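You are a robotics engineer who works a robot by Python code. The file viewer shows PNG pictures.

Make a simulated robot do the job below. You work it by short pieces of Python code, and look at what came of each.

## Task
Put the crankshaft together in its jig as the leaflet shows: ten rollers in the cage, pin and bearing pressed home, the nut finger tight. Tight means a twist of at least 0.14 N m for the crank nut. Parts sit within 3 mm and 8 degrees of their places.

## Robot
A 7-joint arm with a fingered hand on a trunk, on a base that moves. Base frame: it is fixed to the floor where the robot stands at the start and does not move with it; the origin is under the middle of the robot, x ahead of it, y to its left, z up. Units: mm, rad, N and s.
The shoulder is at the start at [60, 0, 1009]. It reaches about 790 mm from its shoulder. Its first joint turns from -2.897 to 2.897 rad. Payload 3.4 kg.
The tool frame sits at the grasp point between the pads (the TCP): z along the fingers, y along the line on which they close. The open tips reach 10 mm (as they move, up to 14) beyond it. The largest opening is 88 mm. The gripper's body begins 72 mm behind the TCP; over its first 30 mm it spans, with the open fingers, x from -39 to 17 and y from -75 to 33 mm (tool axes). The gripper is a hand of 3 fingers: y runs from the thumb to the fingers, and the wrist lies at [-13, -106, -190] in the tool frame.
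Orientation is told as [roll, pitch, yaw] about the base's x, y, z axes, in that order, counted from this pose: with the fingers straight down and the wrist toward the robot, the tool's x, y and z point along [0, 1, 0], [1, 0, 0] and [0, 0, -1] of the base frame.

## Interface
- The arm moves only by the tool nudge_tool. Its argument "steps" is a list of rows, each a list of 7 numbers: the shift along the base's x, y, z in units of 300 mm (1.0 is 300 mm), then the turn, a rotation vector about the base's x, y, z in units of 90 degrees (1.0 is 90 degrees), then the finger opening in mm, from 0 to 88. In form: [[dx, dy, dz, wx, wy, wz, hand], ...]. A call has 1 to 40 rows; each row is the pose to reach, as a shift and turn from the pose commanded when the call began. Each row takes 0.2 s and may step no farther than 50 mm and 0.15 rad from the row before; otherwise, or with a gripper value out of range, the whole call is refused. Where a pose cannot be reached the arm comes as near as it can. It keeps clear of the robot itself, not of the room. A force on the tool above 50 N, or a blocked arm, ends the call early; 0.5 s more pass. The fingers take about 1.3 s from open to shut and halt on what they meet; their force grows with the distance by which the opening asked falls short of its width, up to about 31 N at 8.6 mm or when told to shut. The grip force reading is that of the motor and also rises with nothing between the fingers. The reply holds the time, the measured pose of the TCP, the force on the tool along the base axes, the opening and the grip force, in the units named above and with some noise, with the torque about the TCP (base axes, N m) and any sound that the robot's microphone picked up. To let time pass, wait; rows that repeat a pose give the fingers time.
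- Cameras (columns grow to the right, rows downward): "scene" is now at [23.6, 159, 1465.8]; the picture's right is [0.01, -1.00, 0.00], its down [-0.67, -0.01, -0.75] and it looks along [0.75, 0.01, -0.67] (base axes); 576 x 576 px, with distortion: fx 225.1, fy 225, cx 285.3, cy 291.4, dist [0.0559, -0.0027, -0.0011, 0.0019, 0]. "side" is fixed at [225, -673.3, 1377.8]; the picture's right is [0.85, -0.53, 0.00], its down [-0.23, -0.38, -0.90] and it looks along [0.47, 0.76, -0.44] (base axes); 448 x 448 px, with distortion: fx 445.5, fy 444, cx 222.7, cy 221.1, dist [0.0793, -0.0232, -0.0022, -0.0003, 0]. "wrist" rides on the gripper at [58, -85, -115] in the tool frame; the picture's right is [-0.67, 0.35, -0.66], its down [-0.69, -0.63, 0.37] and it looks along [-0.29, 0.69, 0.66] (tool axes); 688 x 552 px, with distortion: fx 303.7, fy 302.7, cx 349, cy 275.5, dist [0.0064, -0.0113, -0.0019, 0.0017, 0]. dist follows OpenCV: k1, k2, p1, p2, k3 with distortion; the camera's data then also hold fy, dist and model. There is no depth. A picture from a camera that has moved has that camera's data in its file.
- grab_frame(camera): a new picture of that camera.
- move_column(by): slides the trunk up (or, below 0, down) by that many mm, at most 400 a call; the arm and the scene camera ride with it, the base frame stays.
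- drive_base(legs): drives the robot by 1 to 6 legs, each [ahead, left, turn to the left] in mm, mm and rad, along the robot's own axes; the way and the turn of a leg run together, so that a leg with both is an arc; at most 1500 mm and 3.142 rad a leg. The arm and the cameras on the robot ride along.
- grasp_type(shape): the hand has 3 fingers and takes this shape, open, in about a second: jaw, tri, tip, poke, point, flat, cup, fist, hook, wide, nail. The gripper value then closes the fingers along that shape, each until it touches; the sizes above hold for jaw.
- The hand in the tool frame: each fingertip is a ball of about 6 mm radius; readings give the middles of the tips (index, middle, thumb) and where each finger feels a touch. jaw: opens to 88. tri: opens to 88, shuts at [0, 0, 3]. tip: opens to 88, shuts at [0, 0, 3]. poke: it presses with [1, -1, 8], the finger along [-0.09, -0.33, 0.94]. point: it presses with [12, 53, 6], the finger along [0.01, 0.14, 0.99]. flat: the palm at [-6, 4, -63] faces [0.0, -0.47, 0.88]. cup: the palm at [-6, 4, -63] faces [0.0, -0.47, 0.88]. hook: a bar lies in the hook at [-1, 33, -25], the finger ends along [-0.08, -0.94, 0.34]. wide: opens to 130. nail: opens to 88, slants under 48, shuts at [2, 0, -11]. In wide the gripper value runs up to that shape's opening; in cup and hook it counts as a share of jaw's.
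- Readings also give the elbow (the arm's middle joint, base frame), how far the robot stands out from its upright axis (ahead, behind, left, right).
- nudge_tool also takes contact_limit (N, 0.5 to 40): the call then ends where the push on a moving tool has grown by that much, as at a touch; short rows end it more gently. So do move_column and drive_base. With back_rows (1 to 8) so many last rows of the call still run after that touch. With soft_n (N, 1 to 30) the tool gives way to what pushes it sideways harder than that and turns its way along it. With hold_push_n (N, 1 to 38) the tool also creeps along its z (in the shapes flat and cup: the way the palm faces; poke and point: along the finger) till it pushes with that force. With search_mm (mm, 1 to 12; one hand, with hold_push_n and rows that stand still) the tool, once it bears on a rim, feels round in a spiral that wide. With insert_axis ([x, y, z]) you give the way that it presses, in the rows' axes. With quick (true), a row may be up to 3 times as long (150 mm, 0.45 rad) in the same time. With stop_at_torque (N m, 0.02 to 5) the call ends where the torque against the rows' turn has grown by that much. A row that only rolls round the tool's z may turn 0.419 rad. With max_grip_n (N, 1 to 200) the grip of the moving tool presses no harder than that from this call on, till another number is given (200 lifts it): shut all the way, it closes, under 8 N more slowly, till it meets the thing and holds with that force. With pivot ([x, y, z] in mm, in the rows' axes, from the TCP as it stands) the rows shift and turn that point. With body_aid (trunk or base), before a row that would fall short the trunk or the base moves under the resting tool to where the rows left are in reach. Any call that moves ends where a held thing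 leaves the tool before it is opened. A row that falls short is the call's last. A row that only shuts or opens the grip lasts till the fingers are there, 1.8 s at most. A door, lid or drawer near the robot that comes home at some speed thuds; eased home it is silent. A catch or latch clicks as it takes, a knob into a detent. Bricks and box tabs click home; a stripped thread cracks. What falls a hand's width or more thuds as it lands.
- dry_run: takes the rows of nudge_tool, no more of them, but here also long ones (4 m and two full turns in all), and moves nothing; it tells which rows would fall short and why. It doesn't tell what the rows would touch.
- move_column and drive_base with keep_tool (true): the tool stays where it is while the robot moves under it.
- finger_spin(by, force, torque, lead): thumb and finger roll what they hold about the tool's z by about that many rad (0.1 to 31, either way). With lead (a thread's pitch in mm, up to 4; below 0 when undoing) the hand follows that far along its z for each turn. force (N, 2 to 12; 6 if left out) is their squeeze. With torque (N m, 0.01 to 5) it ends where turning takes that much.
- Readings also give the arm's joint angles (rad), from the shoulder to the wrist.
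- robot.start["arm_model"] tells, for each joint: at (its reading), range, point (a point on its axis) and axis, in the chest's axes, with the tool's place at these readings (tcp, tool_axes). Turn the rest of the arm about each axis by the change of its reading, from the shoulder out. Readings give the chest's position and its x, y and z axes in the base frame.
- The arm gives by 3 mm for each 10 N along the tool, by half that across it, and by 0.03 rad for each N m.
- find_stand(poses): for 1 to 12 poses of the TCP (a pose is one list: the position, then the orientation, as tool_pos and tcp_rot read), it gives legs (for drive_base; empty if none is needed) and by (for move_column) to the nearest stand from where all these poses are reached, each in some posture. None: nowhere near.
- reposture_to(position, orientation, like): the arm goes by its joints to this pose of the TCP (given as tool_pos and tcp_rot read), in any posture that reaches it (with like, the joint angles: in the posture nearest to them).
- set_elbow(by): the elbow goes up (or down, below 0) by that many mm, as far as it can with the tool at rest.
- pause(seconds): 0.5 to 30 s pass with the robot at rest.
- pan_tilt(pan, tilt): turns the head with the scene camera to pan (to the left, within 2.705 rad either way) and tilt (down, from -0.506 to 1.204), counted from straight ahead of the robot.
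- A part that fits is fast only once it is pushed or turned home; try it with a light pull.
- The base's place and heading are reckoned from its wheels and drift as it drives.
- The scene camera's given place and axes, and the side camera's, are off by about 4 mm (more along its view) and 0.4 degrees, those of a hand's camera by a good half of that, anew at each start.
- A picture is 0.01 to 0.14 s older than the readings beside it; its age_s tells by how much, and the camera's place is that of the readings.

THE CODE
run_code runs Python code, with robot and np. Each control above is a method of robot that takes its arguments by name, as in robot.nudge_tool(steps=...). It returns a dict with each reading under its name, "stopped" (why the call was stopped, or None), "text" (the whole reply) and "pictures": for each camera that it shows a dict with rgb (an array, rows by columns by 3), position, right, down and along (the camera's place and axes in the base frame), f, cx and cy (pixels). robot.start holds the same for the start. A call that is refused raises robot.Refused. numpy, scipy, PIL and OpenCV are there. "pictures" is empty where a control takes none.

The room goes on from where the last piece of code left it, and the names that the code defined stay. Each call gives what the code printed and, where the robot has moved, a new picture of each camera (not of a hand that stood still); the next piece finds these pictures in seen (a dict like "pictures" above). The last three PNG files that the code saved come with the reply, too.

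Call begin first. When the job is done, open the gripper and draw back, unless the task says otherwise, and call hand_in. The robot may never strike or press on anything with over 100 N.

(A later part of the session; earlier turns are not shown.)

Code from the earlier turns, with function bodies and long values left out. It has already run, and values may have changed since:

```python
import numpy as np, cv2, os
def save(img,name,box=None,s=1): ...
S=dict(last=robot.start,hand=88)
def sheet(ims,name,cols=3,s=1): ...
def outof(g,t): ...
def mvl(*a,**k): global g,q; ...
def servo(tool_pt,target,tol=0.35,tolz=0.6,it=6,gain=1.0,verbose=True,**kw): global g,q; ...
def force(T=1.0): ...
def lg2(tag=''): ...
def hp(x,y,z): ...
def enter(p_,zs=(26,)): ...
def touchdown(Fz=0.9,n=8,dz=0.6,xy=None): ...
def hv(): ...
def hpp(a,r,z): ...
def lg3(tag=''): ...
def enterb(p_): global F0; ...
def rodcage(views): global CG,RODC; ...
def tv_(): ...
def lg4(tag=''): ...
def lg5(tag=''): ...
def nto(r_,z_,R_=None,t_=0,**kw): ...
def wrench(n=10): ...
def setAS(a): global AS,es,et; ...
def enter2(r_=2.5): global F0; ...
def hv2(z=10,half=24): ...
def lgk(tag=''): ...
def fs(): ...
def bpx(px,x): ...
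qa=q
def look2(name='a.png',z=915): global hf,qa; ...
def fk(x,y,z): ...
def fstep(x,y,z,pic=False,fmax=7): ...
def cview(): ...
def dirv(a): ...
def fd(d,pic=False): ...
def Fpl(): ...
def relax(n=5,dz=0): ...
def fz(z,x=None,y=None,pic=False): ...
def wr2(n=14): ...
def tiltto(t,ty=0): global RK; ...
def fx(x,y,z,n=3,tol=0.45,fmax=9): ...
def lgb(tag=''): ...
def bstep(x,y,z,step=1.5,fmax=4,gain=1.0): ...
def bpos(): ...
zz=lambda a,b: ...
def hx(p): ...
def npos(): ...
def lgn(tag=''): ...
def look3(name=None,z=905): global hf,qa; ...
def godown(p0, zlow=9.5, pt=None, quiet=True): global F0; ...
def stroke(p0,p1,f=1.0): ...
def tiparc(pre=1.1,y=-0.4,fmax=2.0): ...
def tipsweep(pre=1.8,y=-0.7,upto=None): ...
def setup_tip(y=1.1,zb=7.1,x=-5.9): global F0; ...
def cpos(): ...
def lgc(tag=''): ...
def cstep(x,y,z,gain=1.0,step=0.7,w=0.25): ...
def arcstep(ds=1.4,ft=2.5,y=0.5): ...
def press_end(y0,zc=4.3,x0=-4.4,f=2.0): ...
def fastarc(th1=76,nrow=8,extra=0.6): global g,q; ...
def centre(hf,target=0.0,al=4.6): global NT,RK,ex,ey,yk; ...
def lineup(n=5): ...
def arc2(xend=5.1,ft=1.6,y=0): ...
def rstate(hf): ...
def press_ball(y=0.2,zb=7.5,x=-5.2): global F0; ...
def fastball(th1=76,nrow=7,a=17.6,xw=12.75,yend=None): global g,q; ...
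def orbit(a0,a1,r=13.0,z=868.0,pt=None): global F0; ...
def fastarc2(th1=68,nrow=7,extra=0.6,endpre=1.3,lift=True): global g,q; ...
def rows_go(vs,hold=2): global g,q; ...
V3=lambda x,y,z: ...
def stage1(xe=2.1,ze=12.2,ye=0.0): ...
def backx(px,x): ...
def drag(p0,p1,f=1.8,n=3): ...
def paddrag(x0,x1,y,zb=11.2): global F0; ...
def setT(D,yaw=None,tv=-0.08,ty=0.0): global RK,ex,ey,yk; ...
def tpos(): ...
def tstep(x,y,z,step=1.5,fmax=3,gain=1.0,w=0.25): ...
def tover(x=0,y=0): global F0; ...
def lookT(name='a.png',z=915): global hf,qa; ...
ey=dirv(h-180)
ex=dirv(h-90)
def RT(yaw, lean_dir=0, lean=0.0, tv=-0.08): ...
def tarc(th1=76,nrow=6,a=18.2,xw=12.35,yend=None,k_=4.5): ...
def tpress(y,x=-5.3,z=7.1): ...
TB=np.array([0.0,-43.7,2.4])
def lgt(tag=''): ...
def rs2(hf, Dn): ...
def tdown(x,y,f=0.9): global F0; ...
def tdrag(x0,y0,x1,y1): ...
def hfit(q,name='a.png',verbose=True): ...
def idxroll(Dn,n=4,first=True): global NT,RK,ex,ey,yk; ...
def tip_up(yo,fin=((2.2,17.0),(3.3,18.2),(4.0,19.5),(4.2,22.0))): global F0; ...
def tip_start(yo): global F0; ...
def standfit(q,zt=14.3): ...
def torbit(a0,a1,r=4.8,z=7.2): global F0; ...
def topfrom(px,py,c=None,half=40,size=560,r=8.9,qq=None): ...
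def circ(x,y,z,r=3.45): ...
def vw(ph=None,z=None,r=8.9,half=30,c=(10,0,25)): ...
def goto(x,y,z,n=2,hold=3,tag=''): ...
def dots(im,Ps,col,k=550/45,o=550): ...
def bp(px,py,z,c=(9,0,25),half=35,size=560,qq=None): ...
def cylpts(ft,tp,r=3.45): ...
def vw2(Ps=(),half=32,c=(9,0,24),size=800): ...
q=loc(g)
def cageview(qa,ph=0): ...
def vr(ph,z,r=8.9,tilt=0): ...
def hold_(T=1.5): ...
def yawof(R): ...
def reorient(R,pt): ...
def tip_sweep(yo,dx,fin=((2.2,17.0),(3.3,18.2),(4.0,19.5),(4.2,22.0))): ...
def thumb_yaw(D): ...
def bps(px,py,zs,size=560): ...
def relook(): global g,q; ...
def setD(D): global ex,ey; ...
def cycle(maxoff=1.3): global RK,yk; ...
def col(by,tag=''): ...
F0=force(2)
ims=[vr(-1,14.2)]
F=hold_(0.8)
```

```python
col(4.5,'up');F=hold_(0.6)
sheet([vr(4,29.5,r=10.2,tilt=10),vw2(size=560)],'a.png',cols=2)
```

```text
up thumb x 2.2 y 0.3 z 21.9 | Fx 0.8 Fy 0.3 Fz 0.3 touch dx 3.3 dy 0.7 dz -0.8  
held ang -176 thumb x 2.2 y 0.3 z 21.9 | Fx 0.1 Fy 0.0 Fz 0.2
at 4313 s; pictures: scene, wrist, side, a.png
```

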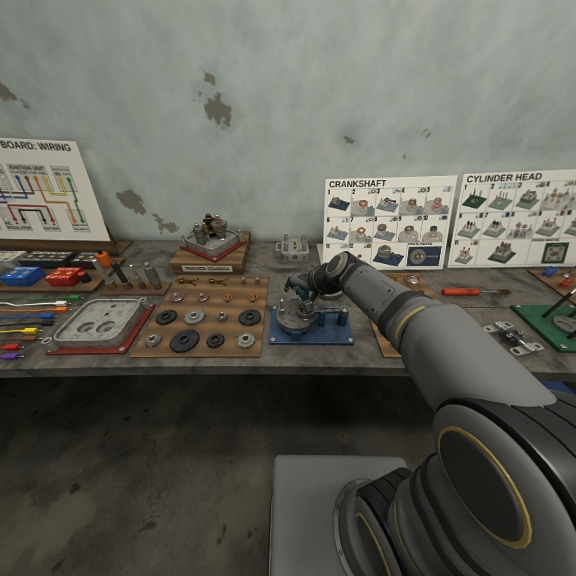

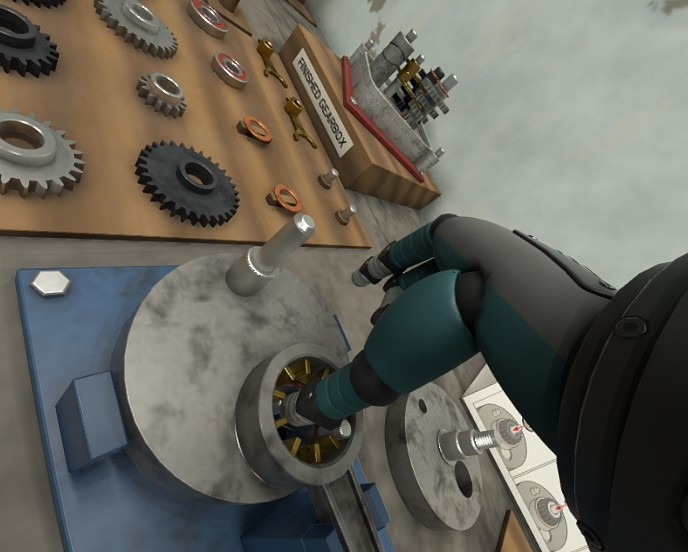

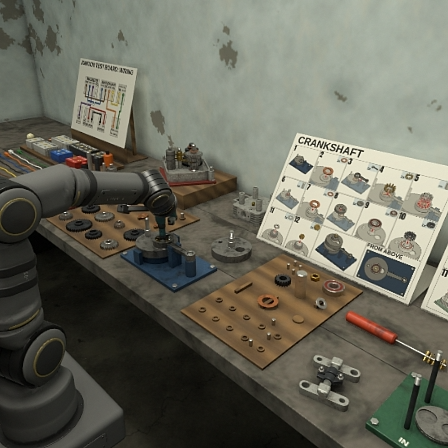

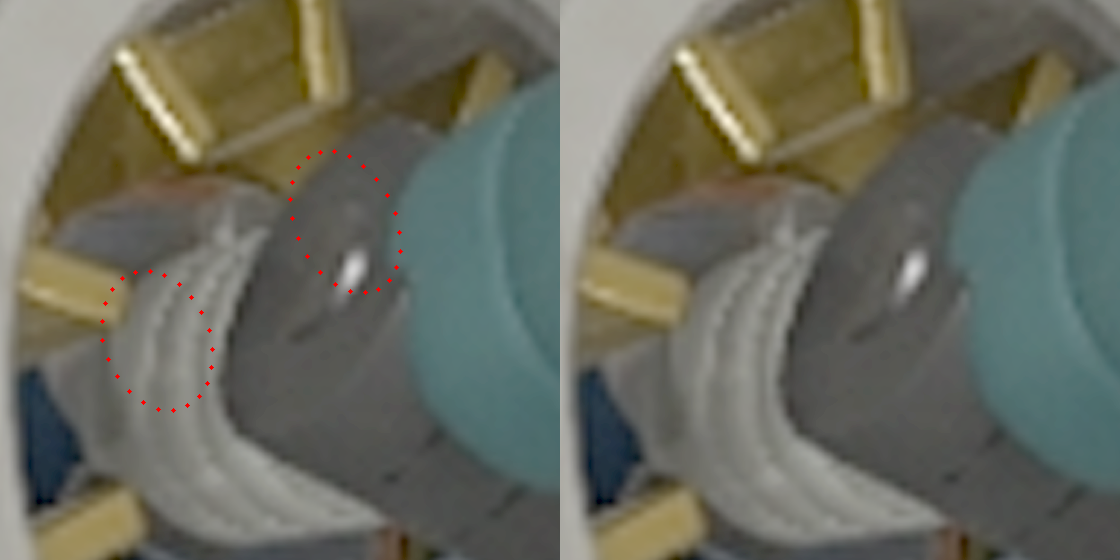

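```python
relook();lgt()
bps(235,215,(14,16,18,20,22));bps(60,410,(3,7,10,13,16))
sheet([vw2(size=700,half=36,c=(5,0,18)),vw2(cylpts((3,0,9),(11,0,19)),size=700,half=36,c=(5,0,18))],'a.png',cols=2)
```

```text
thumb x 1.4 y 0.2 z 21.7 | Fx 0.1 Fy 0.0 Fz 0.2   
14 [16.6 -2.1] r 16.7 th -7 | 16 [15.4 -1. ] r 15.4 th -4 | 18 [14.2  0.1] r 14.2 th 0 | 20 [13.   1.3] r 13.1 th 6 | 22 [11.8  2.4] r 12.0 th 11 | 
3 [ 8.2 -1.8] r 8.4 th -12 | 7 [6.3 0.2] r 6.3 th 2 | 10 [4.9 1.8] r 5.2 th 20 | 13 [3.4 3.3] r 4.7 th 44 | 16 [2.  4.9] r 5.3 th 68 |
at 4313 s; pictures: a.png
```

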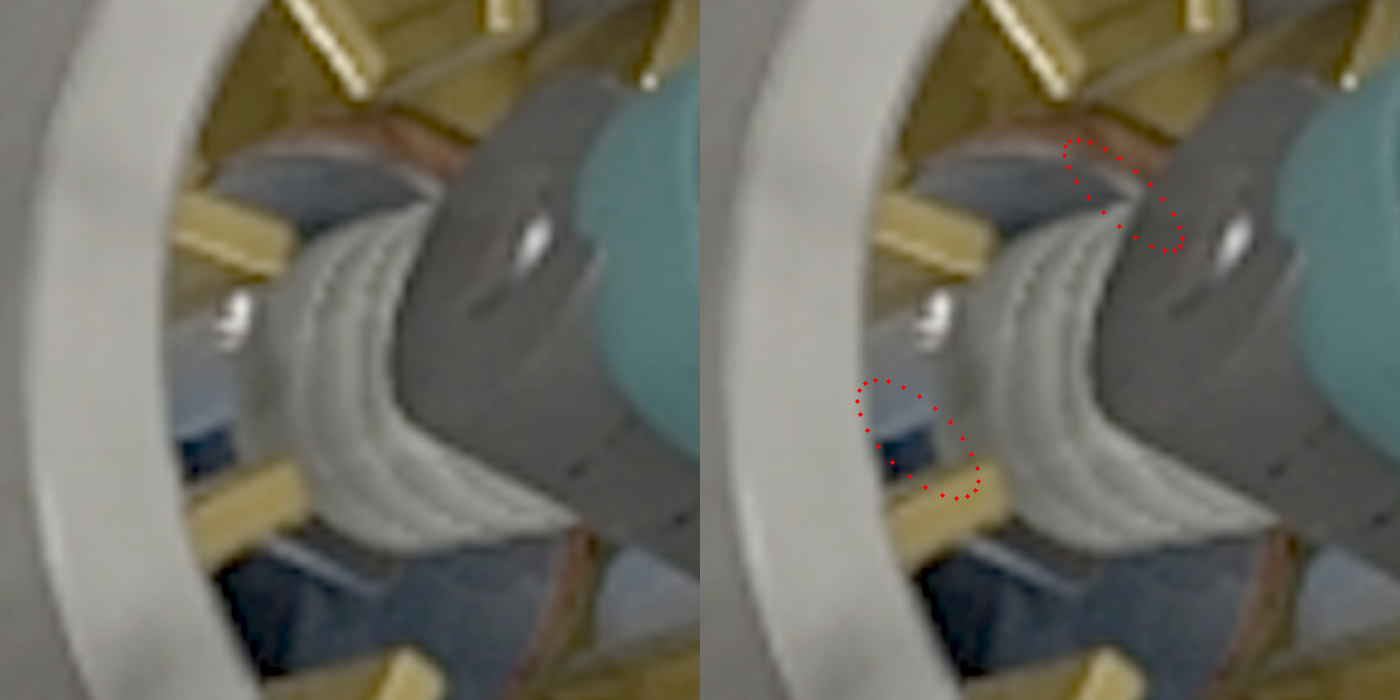

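```python
col(25)
lookT(None);c=standfit(qa);cageview(qa,-4)
```

```text
thumb x 1.8 y 0.3 z 46.4 | Fx 0.2 Fy -0.3 Fz 0.6   
c [4.8 6.2] head 61 along 7.7 off -1.1 len 5.4 wid 5.2 dn 0.8
standing at [4.3 5.8] ang 53 r 7.2 area 20.7
at 4317 s; pictures: scene, wrist, side, a.png
```

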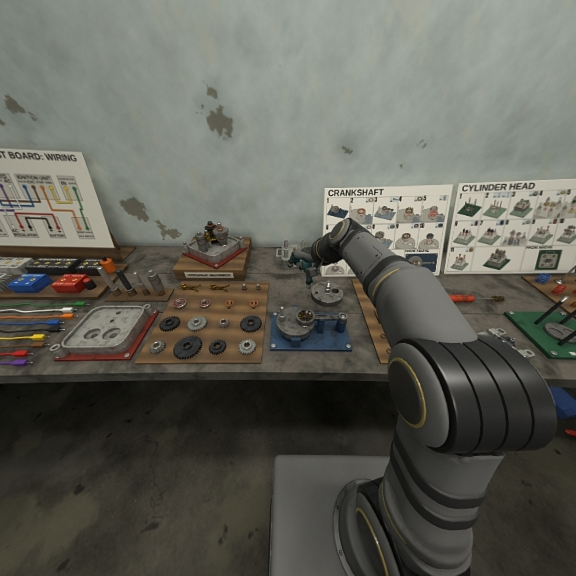

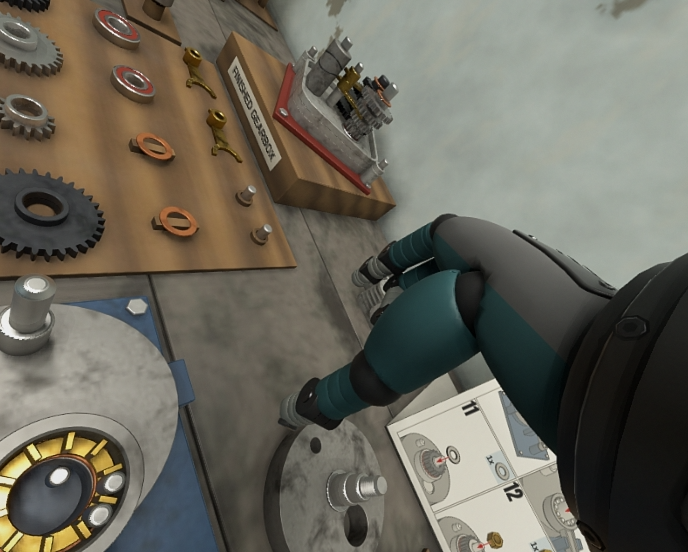

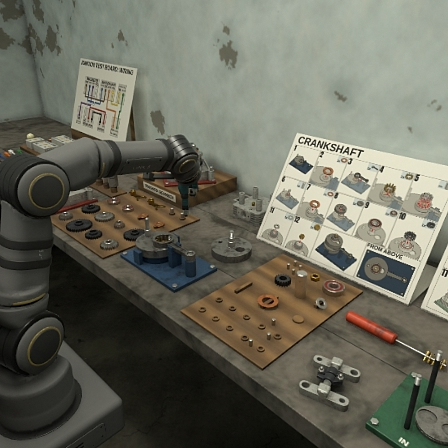

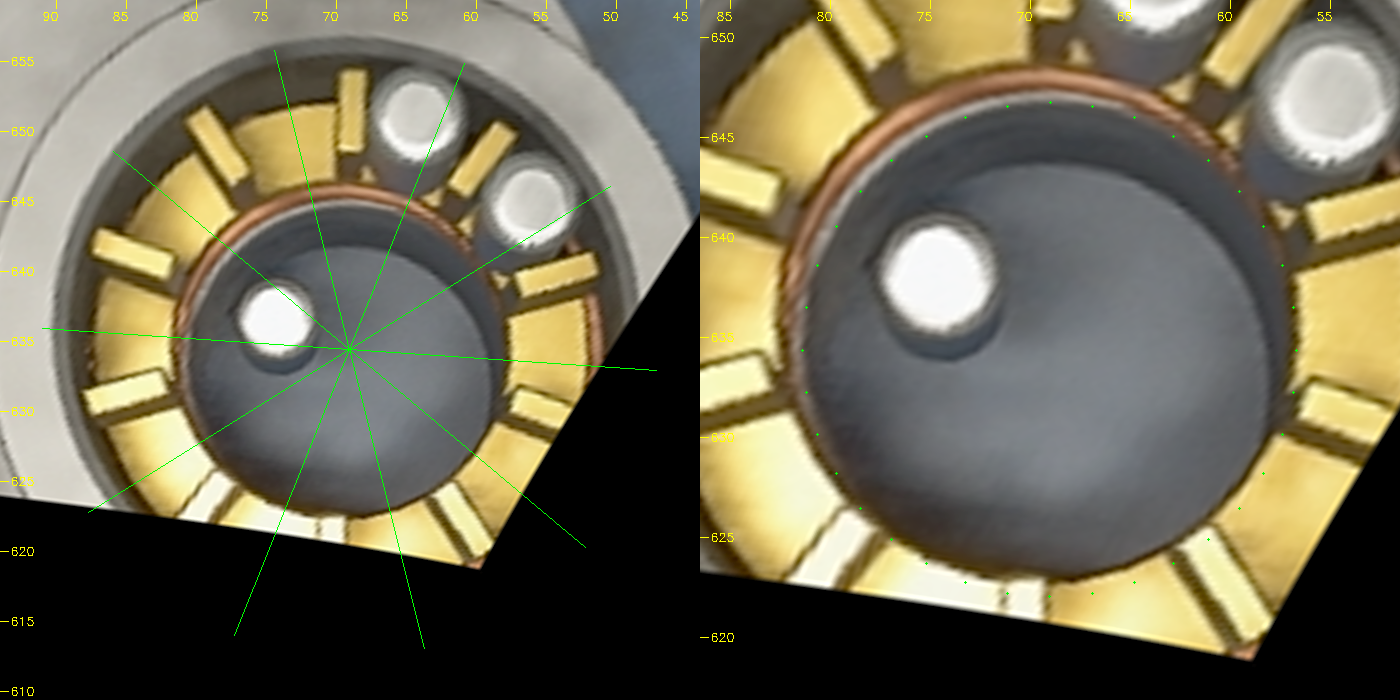

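```python
setD(51);RK=RT(37,51+180,0.08)
mvl(d=(0,0,10))
tover(-2.5,0.3)
mvl(d=fk(-2.6,0.3,26)-outof(q,TB),step=4);servo(TB,fk(-3.0,0.3,22),tol=0.5,tolz=1.0,it=3,verbose=False);lgt()
for z in (14,7.0):
    col(z-tpos()[2])
    if np.linalg.norm(fs()-F0)>2.5: break
F0=force(2)
goto(-1.0,0.3,6.6,tag='to wall')
goto(0.8,0.1,6.4,tag='press');F=hold_(1.2);relook();lgt()
save(vr(1,14.2),'a.png')
```

```text
over thumb x -2.1 y 0.4 z 46.8 | Fx 0.0 Fy 0.0 Fz 0.0   
 thumb x -2.9 y 0.3 z 21.8 | Fx 0.1 Fy 0.1 Fz 0.1   
 thumb x -2.9 y 0.1 z 14.3 | Fx -0.1 Fy -0.2 Fz -0.2   
 thumb x -3.1 y -0.1 z 7.3 | Fx 0.8 Fy 0.1 Fz 0.7   
to wall thumb x -1.4 y 0.5 z 5.9 | Fx -0.5 Fy 0.2 Fz 0.2 touch dx 6.2 dy 0.6 dz -0.4  
press thumb x 0.6 y 0.1 z 6.8 | Fx -0.8 Fy 0.4 Fz 0.4 touch dx 4.4 dy 0.5 dz 1.5  
held ang 6 thumb x 0.6 y 0.1 z 6.8 | Fx -1.8 Fy -0.2 Fz -0.3 touch dx 3.3 dy 0.5 dz -0.5  
 thumb x 0.3 y 0.0 z 6.7 | Fx -1.8 Fy -0.2 Fz -0.3 touch dx 3.3 dy 0.5 dz -0.5
at 4332 s; pictures: scene, wrist, side, a.png
```

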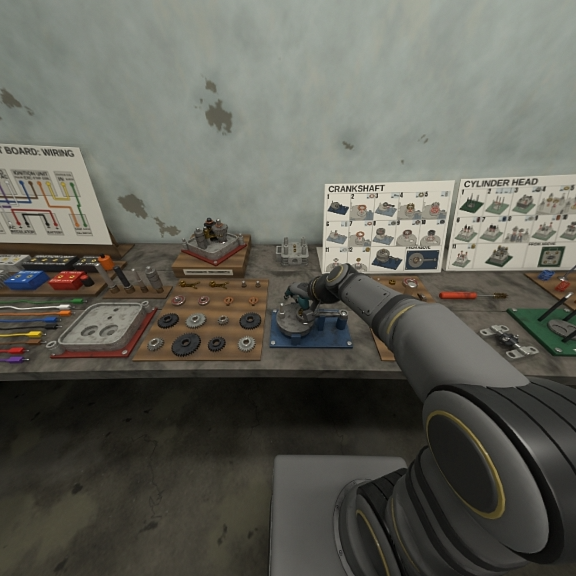

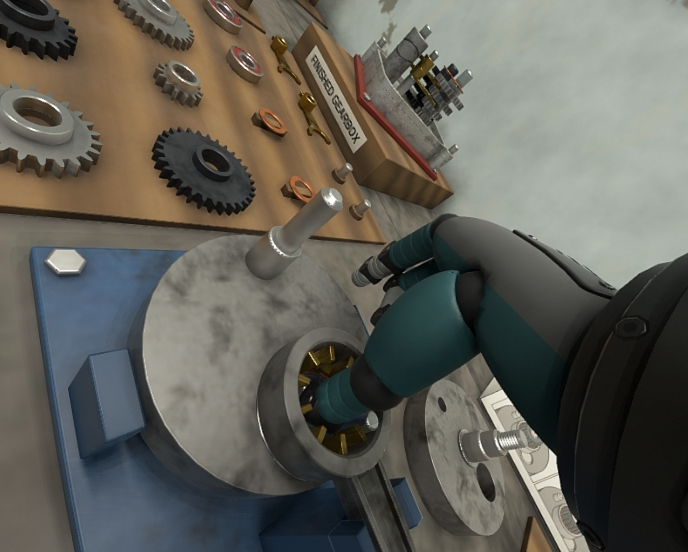

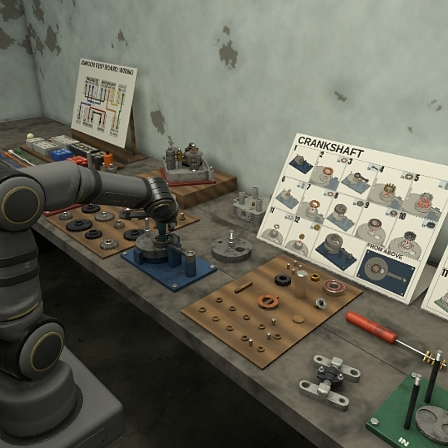

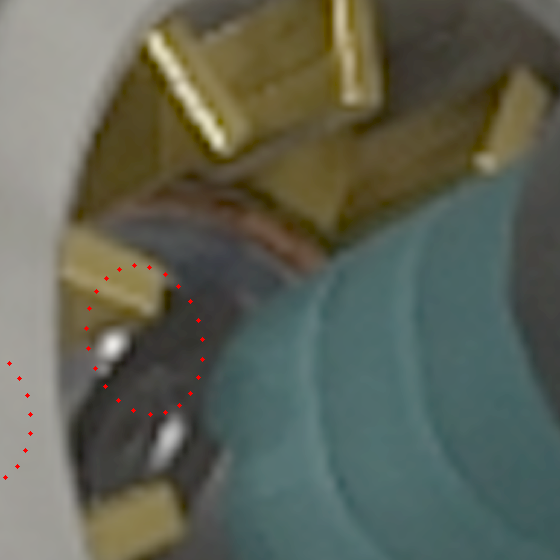

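```python
goto(1.0,0.1,5.8,tag='press');F=hold_(1.0);relook();lgt()
ims=[]
if abs(tpos()[1])<0.6 and -F@ex>2.0:
    col(16.3-tpos()[2],'up');F=hold_(0.6);ims.append(vr(0,24.6))
ims.append(vw2(size=560));sheet(ims,'a.png',cols=2)
```

```text
press thumb x 1.1 y -0.9 z 6.0 | Fx -3.4 Fy -0.2 Fz 0.9 touch dx 3.6 dy -0.1 dz -0.0  
held ang 9 thumb x 1.1 y -0.9 z 6.0 | Fx -4.4 Fy -0.7 Fz -0.2 touch dx 4.3 dy 0.1 dz -0.8  
 thumb x 0.9 y -0.9 z 5.5 | Fx -4.4 Fy -0.7 Fz -0.2 touch dx 4.3 dy 0.1 dz -0.8
at 4334 s; pictures: scene, wrist, side, a.png
```

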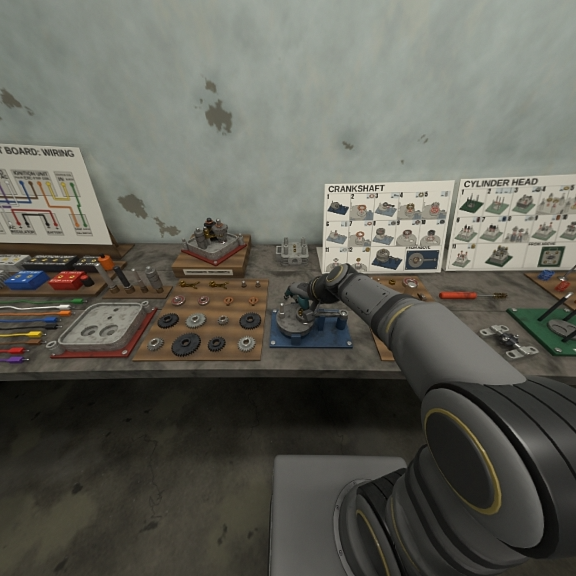

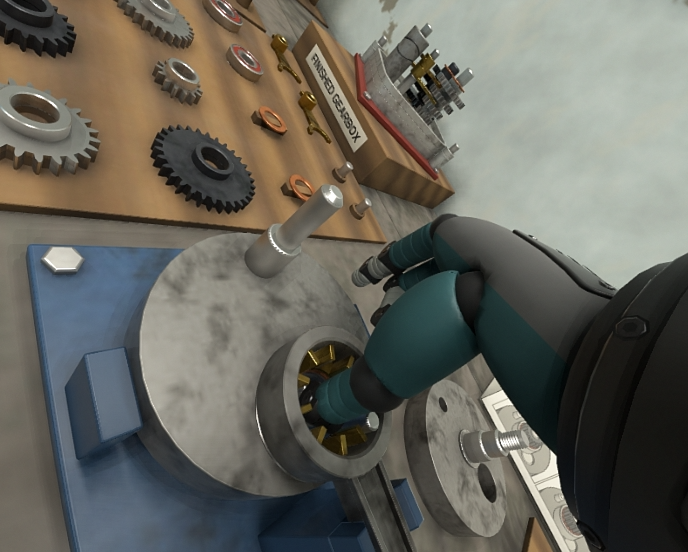

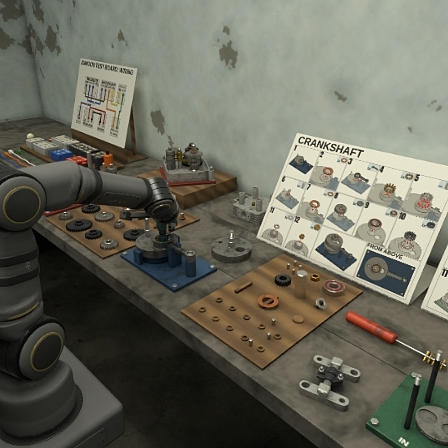

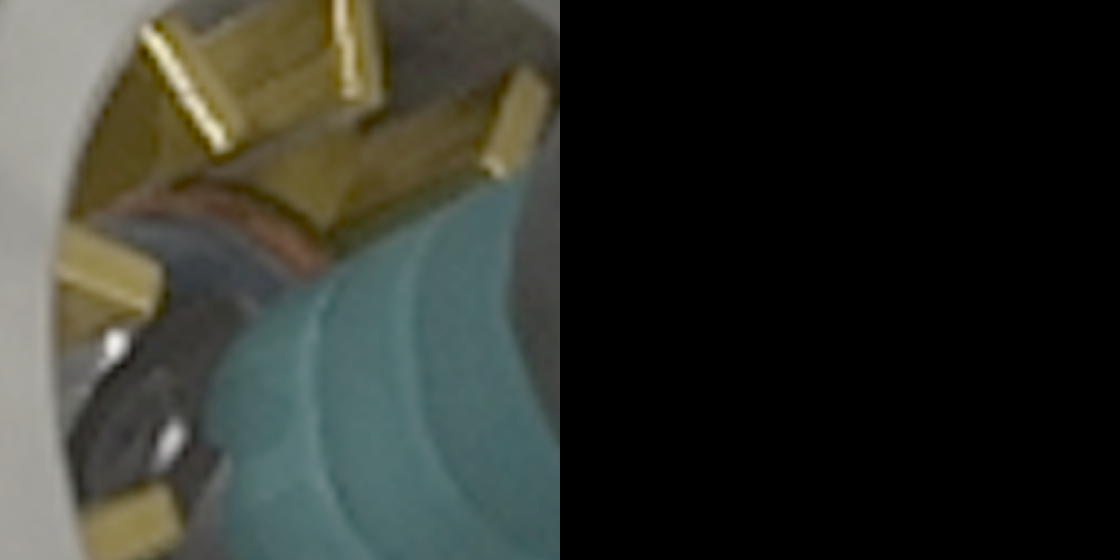

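```python
for k in range(3):
    b=tpos()
    if abs(b[1]-0.05)<0.3: break
    rows_go([V3(-0.15 if k==0 else 0,(0.1-b[1])*0.8,0)],hold=3);F=hold_(0.6);relook();lgt()
ims=[vr(0,14.2)]
if abs(tpos()[1])<0.45 and -F@ex>2.0:
    col(16.3-tpos()[2],'up');F=hold_(0.6);ims.append(vr(0,24.8))
sheet(ims,'a.png',cols=2)
```

```text
held ang 7 thumb x 0.4 y -0.1 z 5.6 | Fx -4.5 Fy -0.5 Fz 0.6 touch dx 3.9 dy 0.5 dz -0.8  
 thumb x 0.4 y -0.1 z 5.6 | Fx -4.5 Fy -0.5 Fz 0.6 touch dx 3.9 dy 0.5 dz -0.8  
up thumb x 0.9 y 1.8 z 16.0 | Fx -3.0 Fy 1.9 Fz 1.1 touch dx 4.3 dy -0.0 dz 1.2  
held ang -34 thumb x 0.9 y 1.8 z 16.0 | Fx -3.2 Fy 2.1 Fz -0.7 touch dx 4.1 dy -1.3 dz -0.1
at 4338 s; pictures: scene, wrist, side, a.png
```

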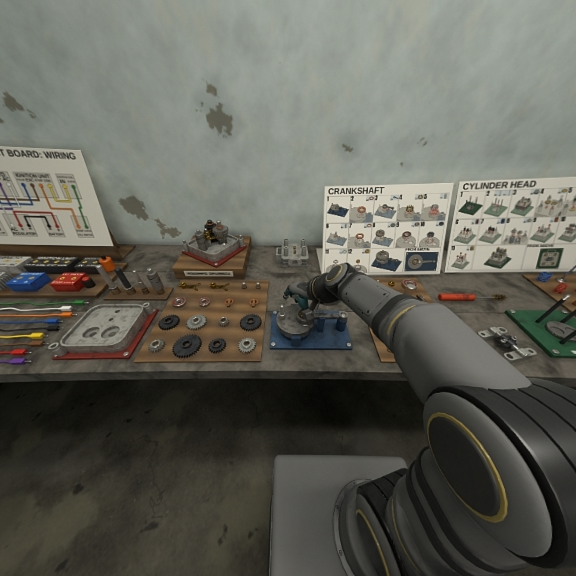

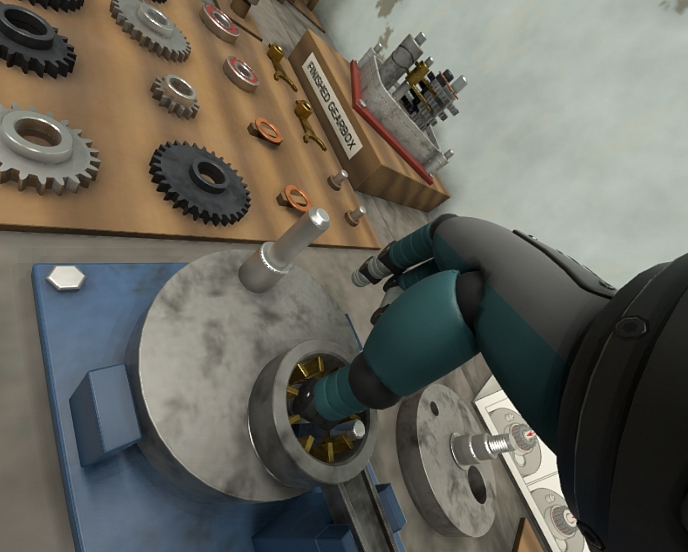

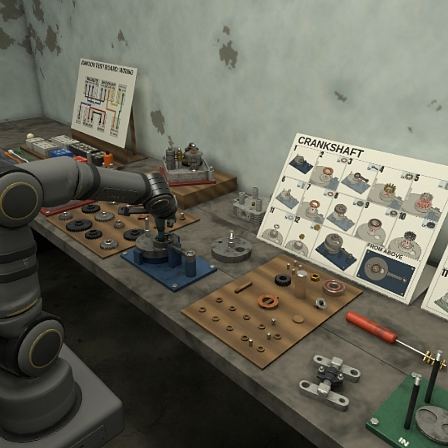

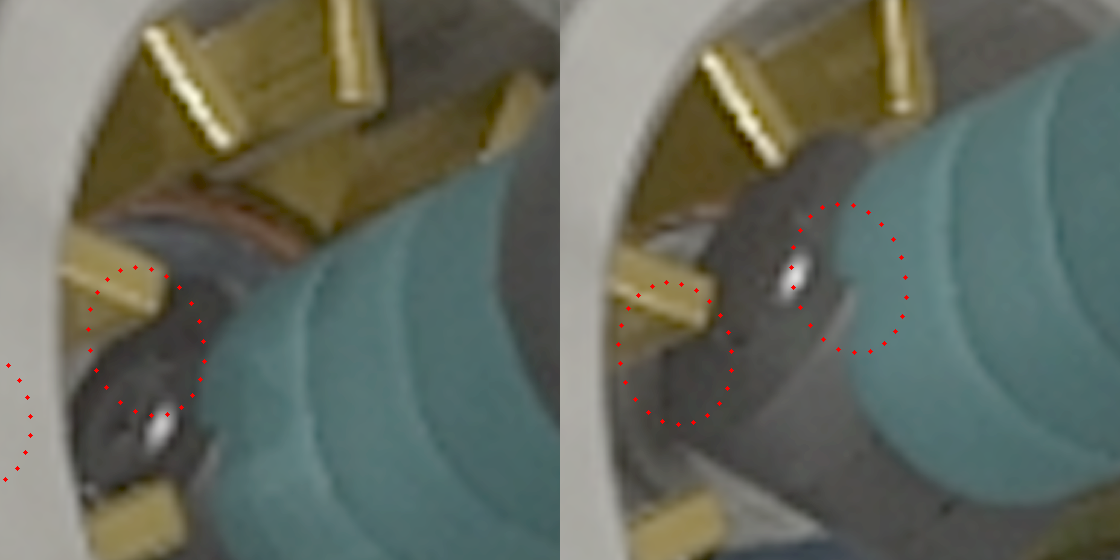

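```python
setD(17);relook();lgt()
rows_go([V3(-0.1,-0.6,0),V3(-0.2,-1.3,0)],hold=3);F=hold_(0.6);relook();lgt()
save(vw2(size=700),'a.png')
```

```text
thumb x -0.2 y 2.3 z 15.8 | Fx -3.8 Fy -0.0 Fz -0.7 touch dx 4.1 dy 1.2 dz -0.1  
held ang 7 thumb x -0.1 y -0.1 z 16.3 | Fx -2.7 Fy -0.3 Fz 0.1 touch dx 4.8 dy -0.3 dz 0.5  
 thumb x -0.1 y -0.1 z 16.2 | Fx -2.7 Fy -0.3 Fz 0.1 touch dx 4.8 dy -0.3 dz 0.5
at 4340 s; pictures: scene, wrist, side, a.png
```

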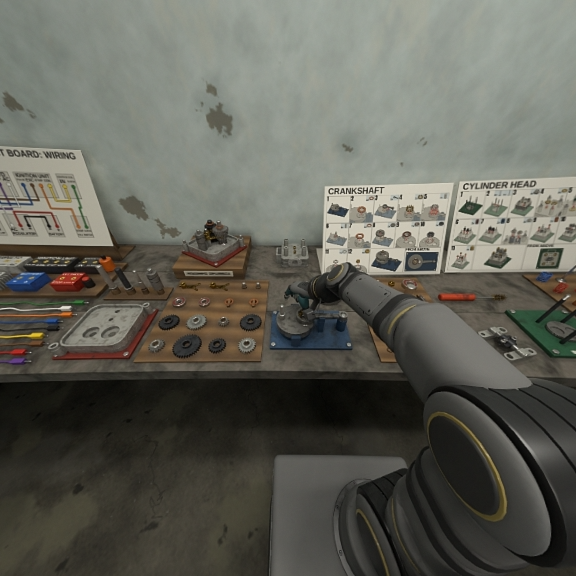

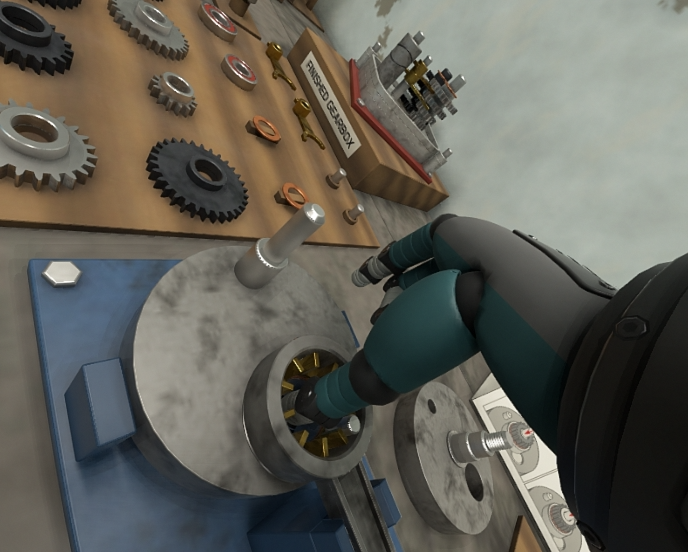

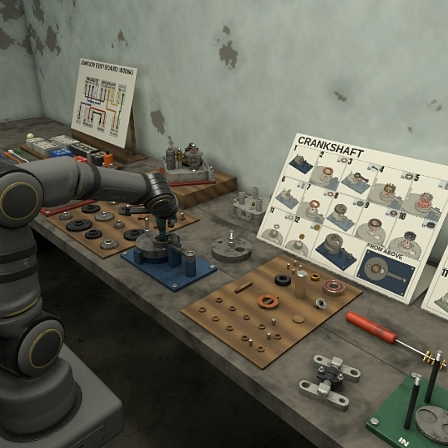

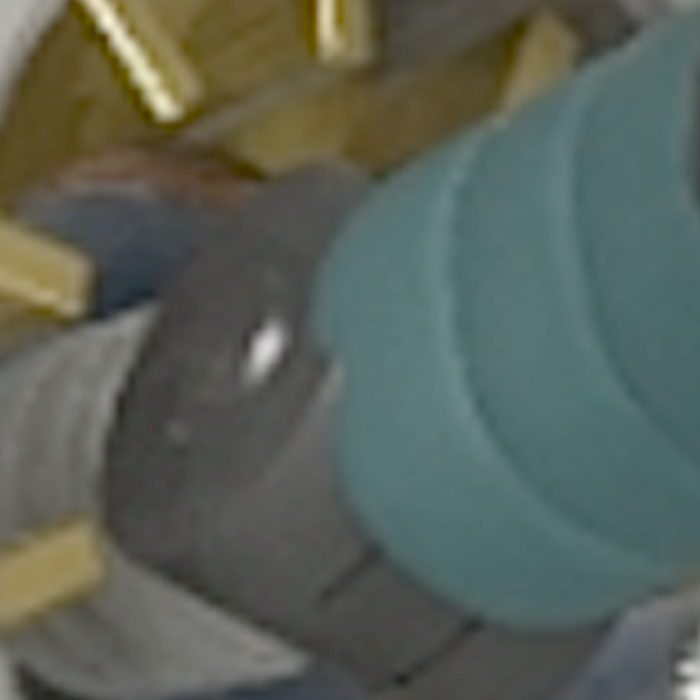

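```python
setD(19)
ims=[]
for x,z in ((0.7,18.4),(1.6,20.4)):
    goto(x,0,z,hold=2,tag='t');F=hold_(0.6);ims.append(vw2(size=560))
    if -F@ex<1.2 or abs(F@ey)>0.4*abs(F@ex)+0.3: break
sheet(ims,'a.png',cols=2)
```

```text
t thumb x 0.6 y 0.3 z 18.1 | Fx -2.7 Fy 0.2 Fz -0.2 touch dx 4.0 dy -0.5 dz -1.3  
held ang -2 thumb x 0.6 y 0.3 z 18.1 | Fx -2.2 Fy 0.1 Fz -0.2 touch dx 4.1 dy -1.1 dz 0.2  
t thumb x 1.5 y 0.1 z 21.1 | Fx -2.4 Fy 0.6 Fz 0.1 touch dx 3.9 dy -0.1 dz 0.1  
held ang -5 thumb x 1.5 y 0.1 z 21.1 | Fx -1.8 Fy 0.2 Fz 0.1 touch dx 4.0 dy -0.3 dz -0.5
at 4343 s; pictures: scene, wrist, side, a.png
```

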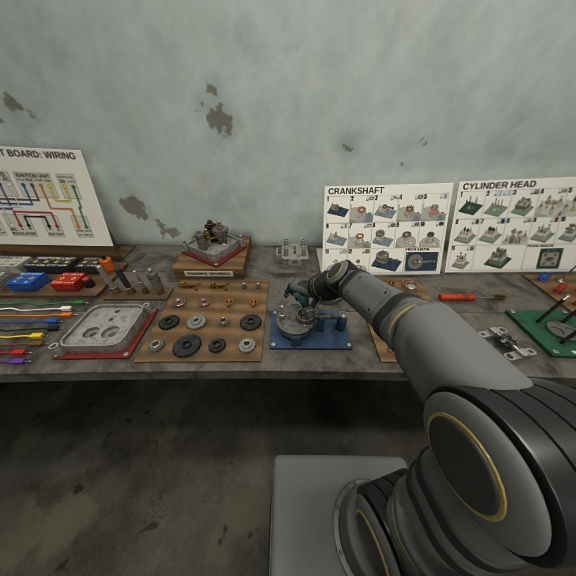

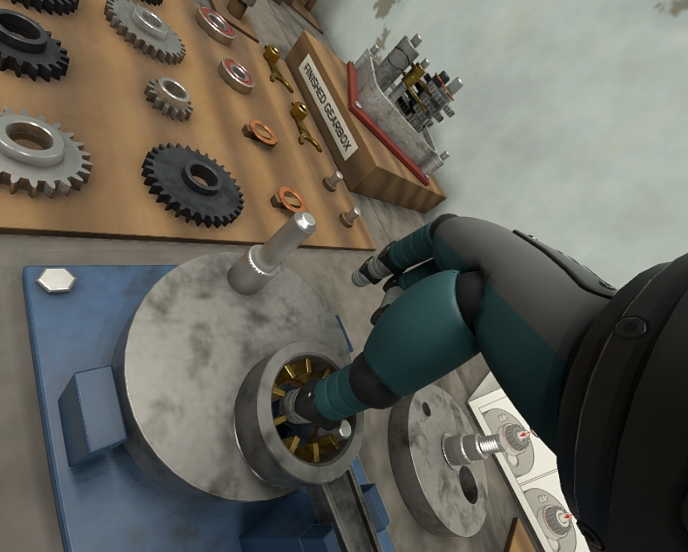

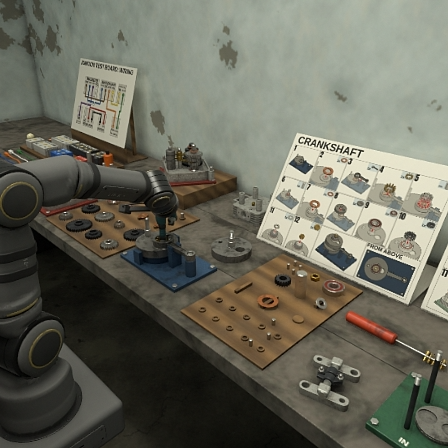

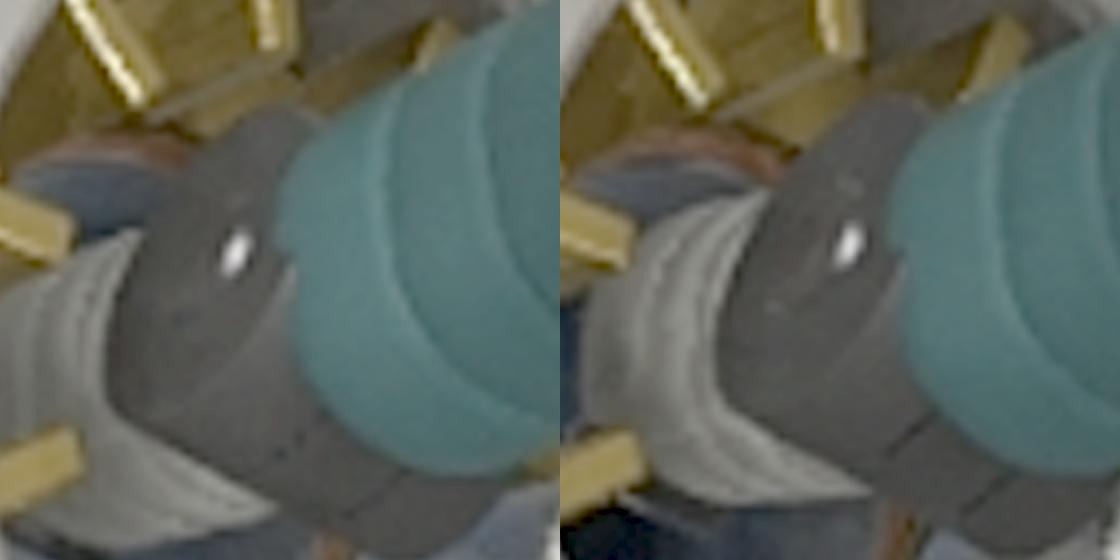

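```python
setD(17)
ims=[]
for x,z in ((2.9,22.4),(3.6,24.2)):
    goto(x,0,z,hold=2,tag='t');F=hold_(0.6);ims.append(vw2(size=560,half=40))
    if -F@ex<1.2 or abs(F@ey)>0.4*abs(F@ex)+0.3: break
sheet(ims,'a.png',cols=2)
```

```text
t thumb x 3.4 y 0.3 z 21.8 | Fx -2.4 Fy -0.1 Fz 0.4 touch dx 1.7 dy 0.7 dz -1.7  
held ang -12 thumb x 3.4 y 0.3 z 21.8 | Fx -3.0 Fy 0.7 Fz 0.5 touch dx 1.9 dy -0.5 dz -1.3  
t thumb x 3.7 y -0.1 z 24.6 | Fx -1.5 Fy 0.4 Fz 0.2 touch dx 2.5 dy 0.4 dz -0.9  
held ang -38 thumb x 3.7 y -0.1 z 24.6 | Fx -0.5 Fy 0.4 Fz 0.4 touch dx 2.4 dy -1.5 dz -0.8
at 4347 s; pictures: scene, wrist, side, a.png
```

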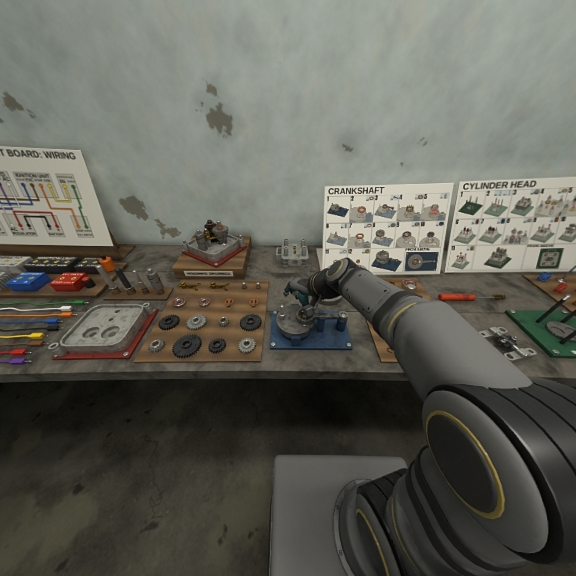

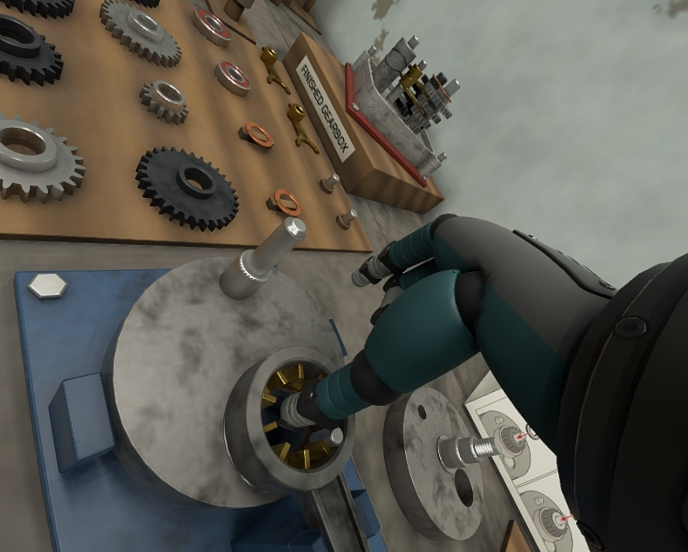

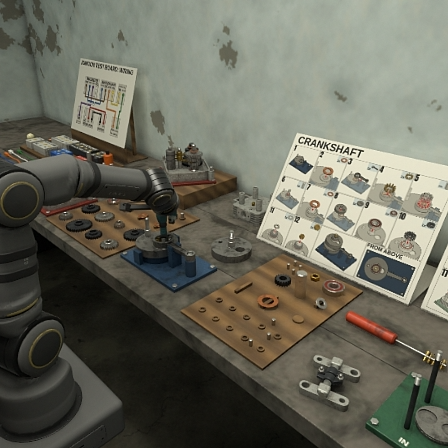

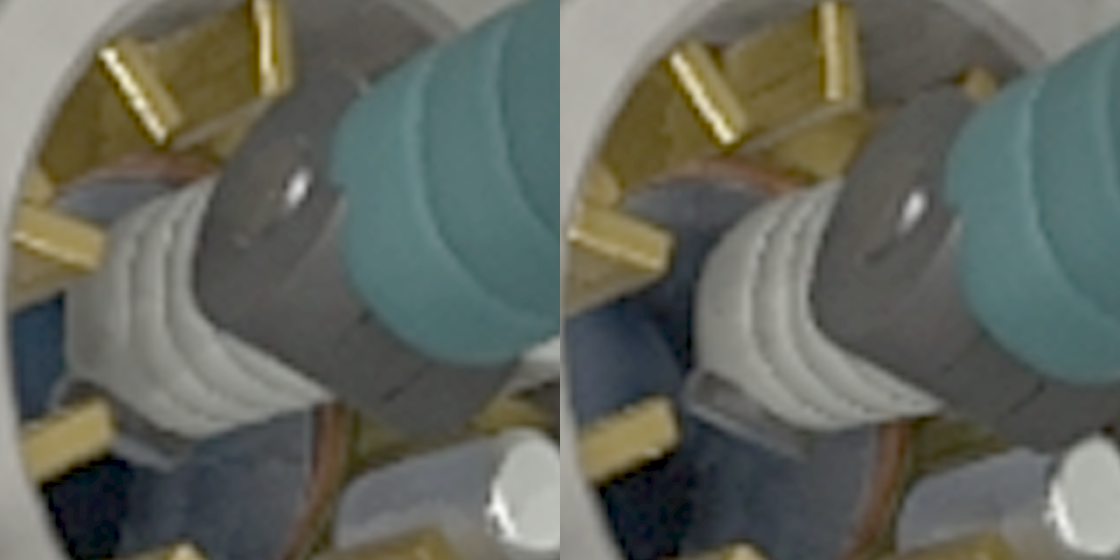

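```python
setD(15)
rows_go([V3(0.9,0,-0.3),V3(1.7,0,-0.6)],hold=2);lgt('out');F=hold_(0.6);relook();lgt()
print(S['last']['fingertips'])
save(vw2(size=700,half=44),'a.png')
```

```text
out thumb x 5.7 y -0.3 z 24.3 | Fx -1.1 Fy 0.1 Fz 0.7 touch dx 0.6 dy 0.7 dz -1.1  
held ang -8 thumb x 5.7 y -0.3 z 24.3 | Fx -2.4 Fy 0.3 Fz 1.1 touch dx 1.4 dy -0.4 dz -1.1  
 thumb x 5.5 y -0.4 z 24.5 | Fx -2.4 Fy 0.3 Fz 1.1 touch dx 1.4 dy -0.4 dz -1.1  
[[0.5, 43.3, 4.3], [-8.2, -3.1, -40.4], [0.6, -44.7, 3.2]]
at 4350 s; pictures: scene, wrist, side, a.png
```

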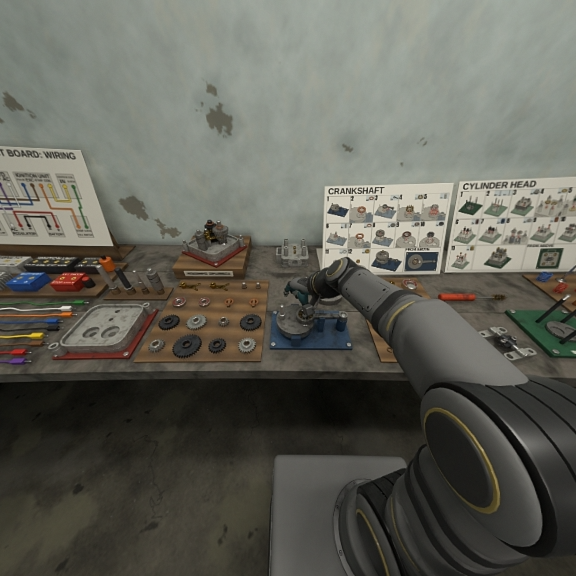

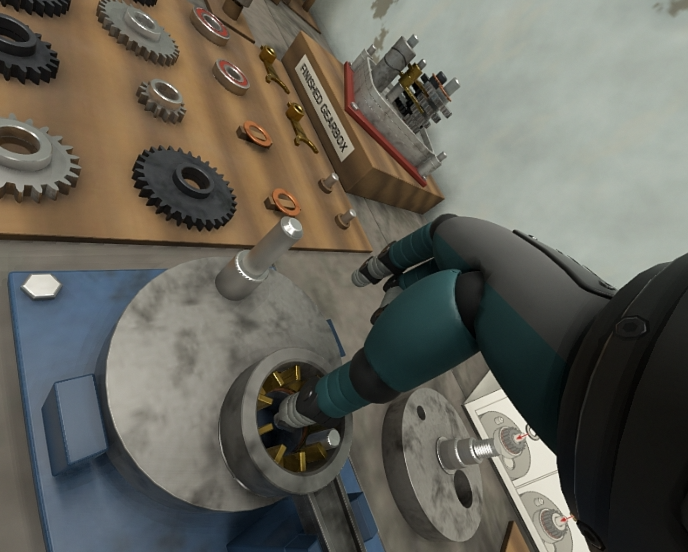

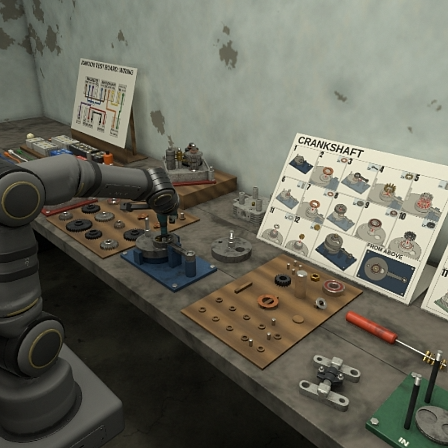

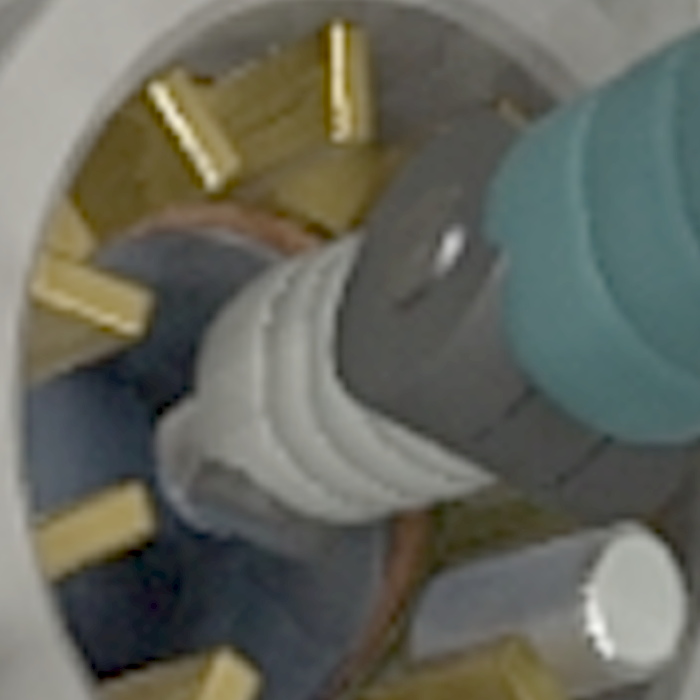

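```python
for z in (14,16,18,20): print(z,bp(205,465,z,c=(9,0,24),half=44,size=700))
ims=[]
for ft,t in (((4.0,-0.3,17.5),50),((4.8,-0.3,16.5),40)):
    t=np.radians(t);ims.append(vw2(cylpts(ft,np.array(ft)+[np.sin(t),0,np.cos(t)]),size=700,half=44))
sheet(ims,'a.png',cols=2)
```

```text
14 [ 4.7 -1.4]
16 [ 3.5 -0.9]
18 [ 2.2 -0.4]
20 [0.9 0.1]
at 4350 s; pictures: a.png
```

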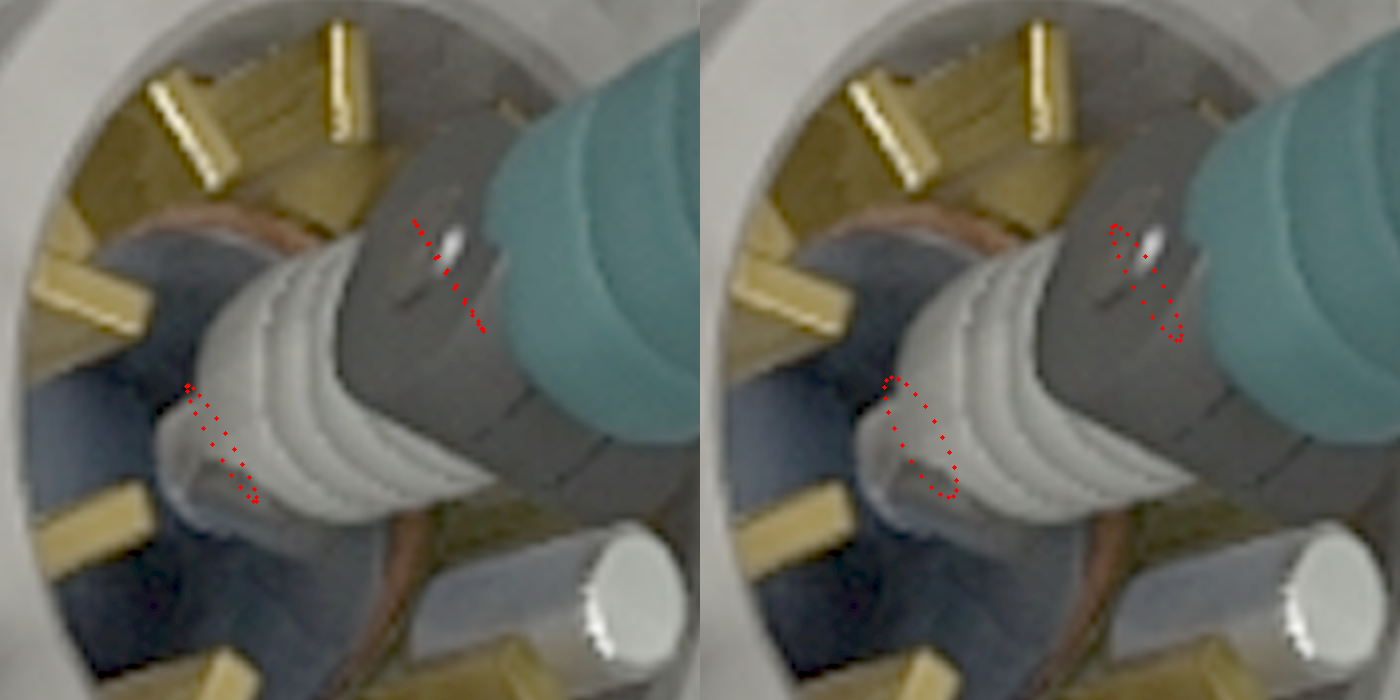

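```python
ims=[]
for k in range(2):
    rows_go([V3(0.6,0,-0.5),V3(1.2,0,-1.0)],hold=2);F=hold_(0.6);relook();lgt();ims.append(vw2(size=700,half=44))
    if np.linalg.norm(F)>6 or np.linalg.norm(F)<1: break
sheet(ims,'a.png',cols=2)
```

```text
held ang -16 thumb x 6.1 y -0.1 z 24.2 | Fx -3.3 Fy 1.0 Fz 2.5 touch dx 0.7 dy 0.1 dz -0.4  
 thumb x 6.0 y 0.1 z 24.4 | Fx -3.3 Fy 1.0 Fz 2.5 touch dx 0.7 dy 0.1 dz -0.4  
held ang -20 thumb x 6.9 y 0.5 z 22.8 | Fx -6.9 Fy 2.6 Fz 2.5 touch dx -0.7 dy -0.8 dz -1.4  
 thumb x 6.5 y 0.9 z 22.9 | Fx -6.9 Fy 2.6 Fz 2.5 touch dx -0.7 dy -0.8 dz -1.4
at 4356 s; pictures: scene, wrist, side, a.png
```

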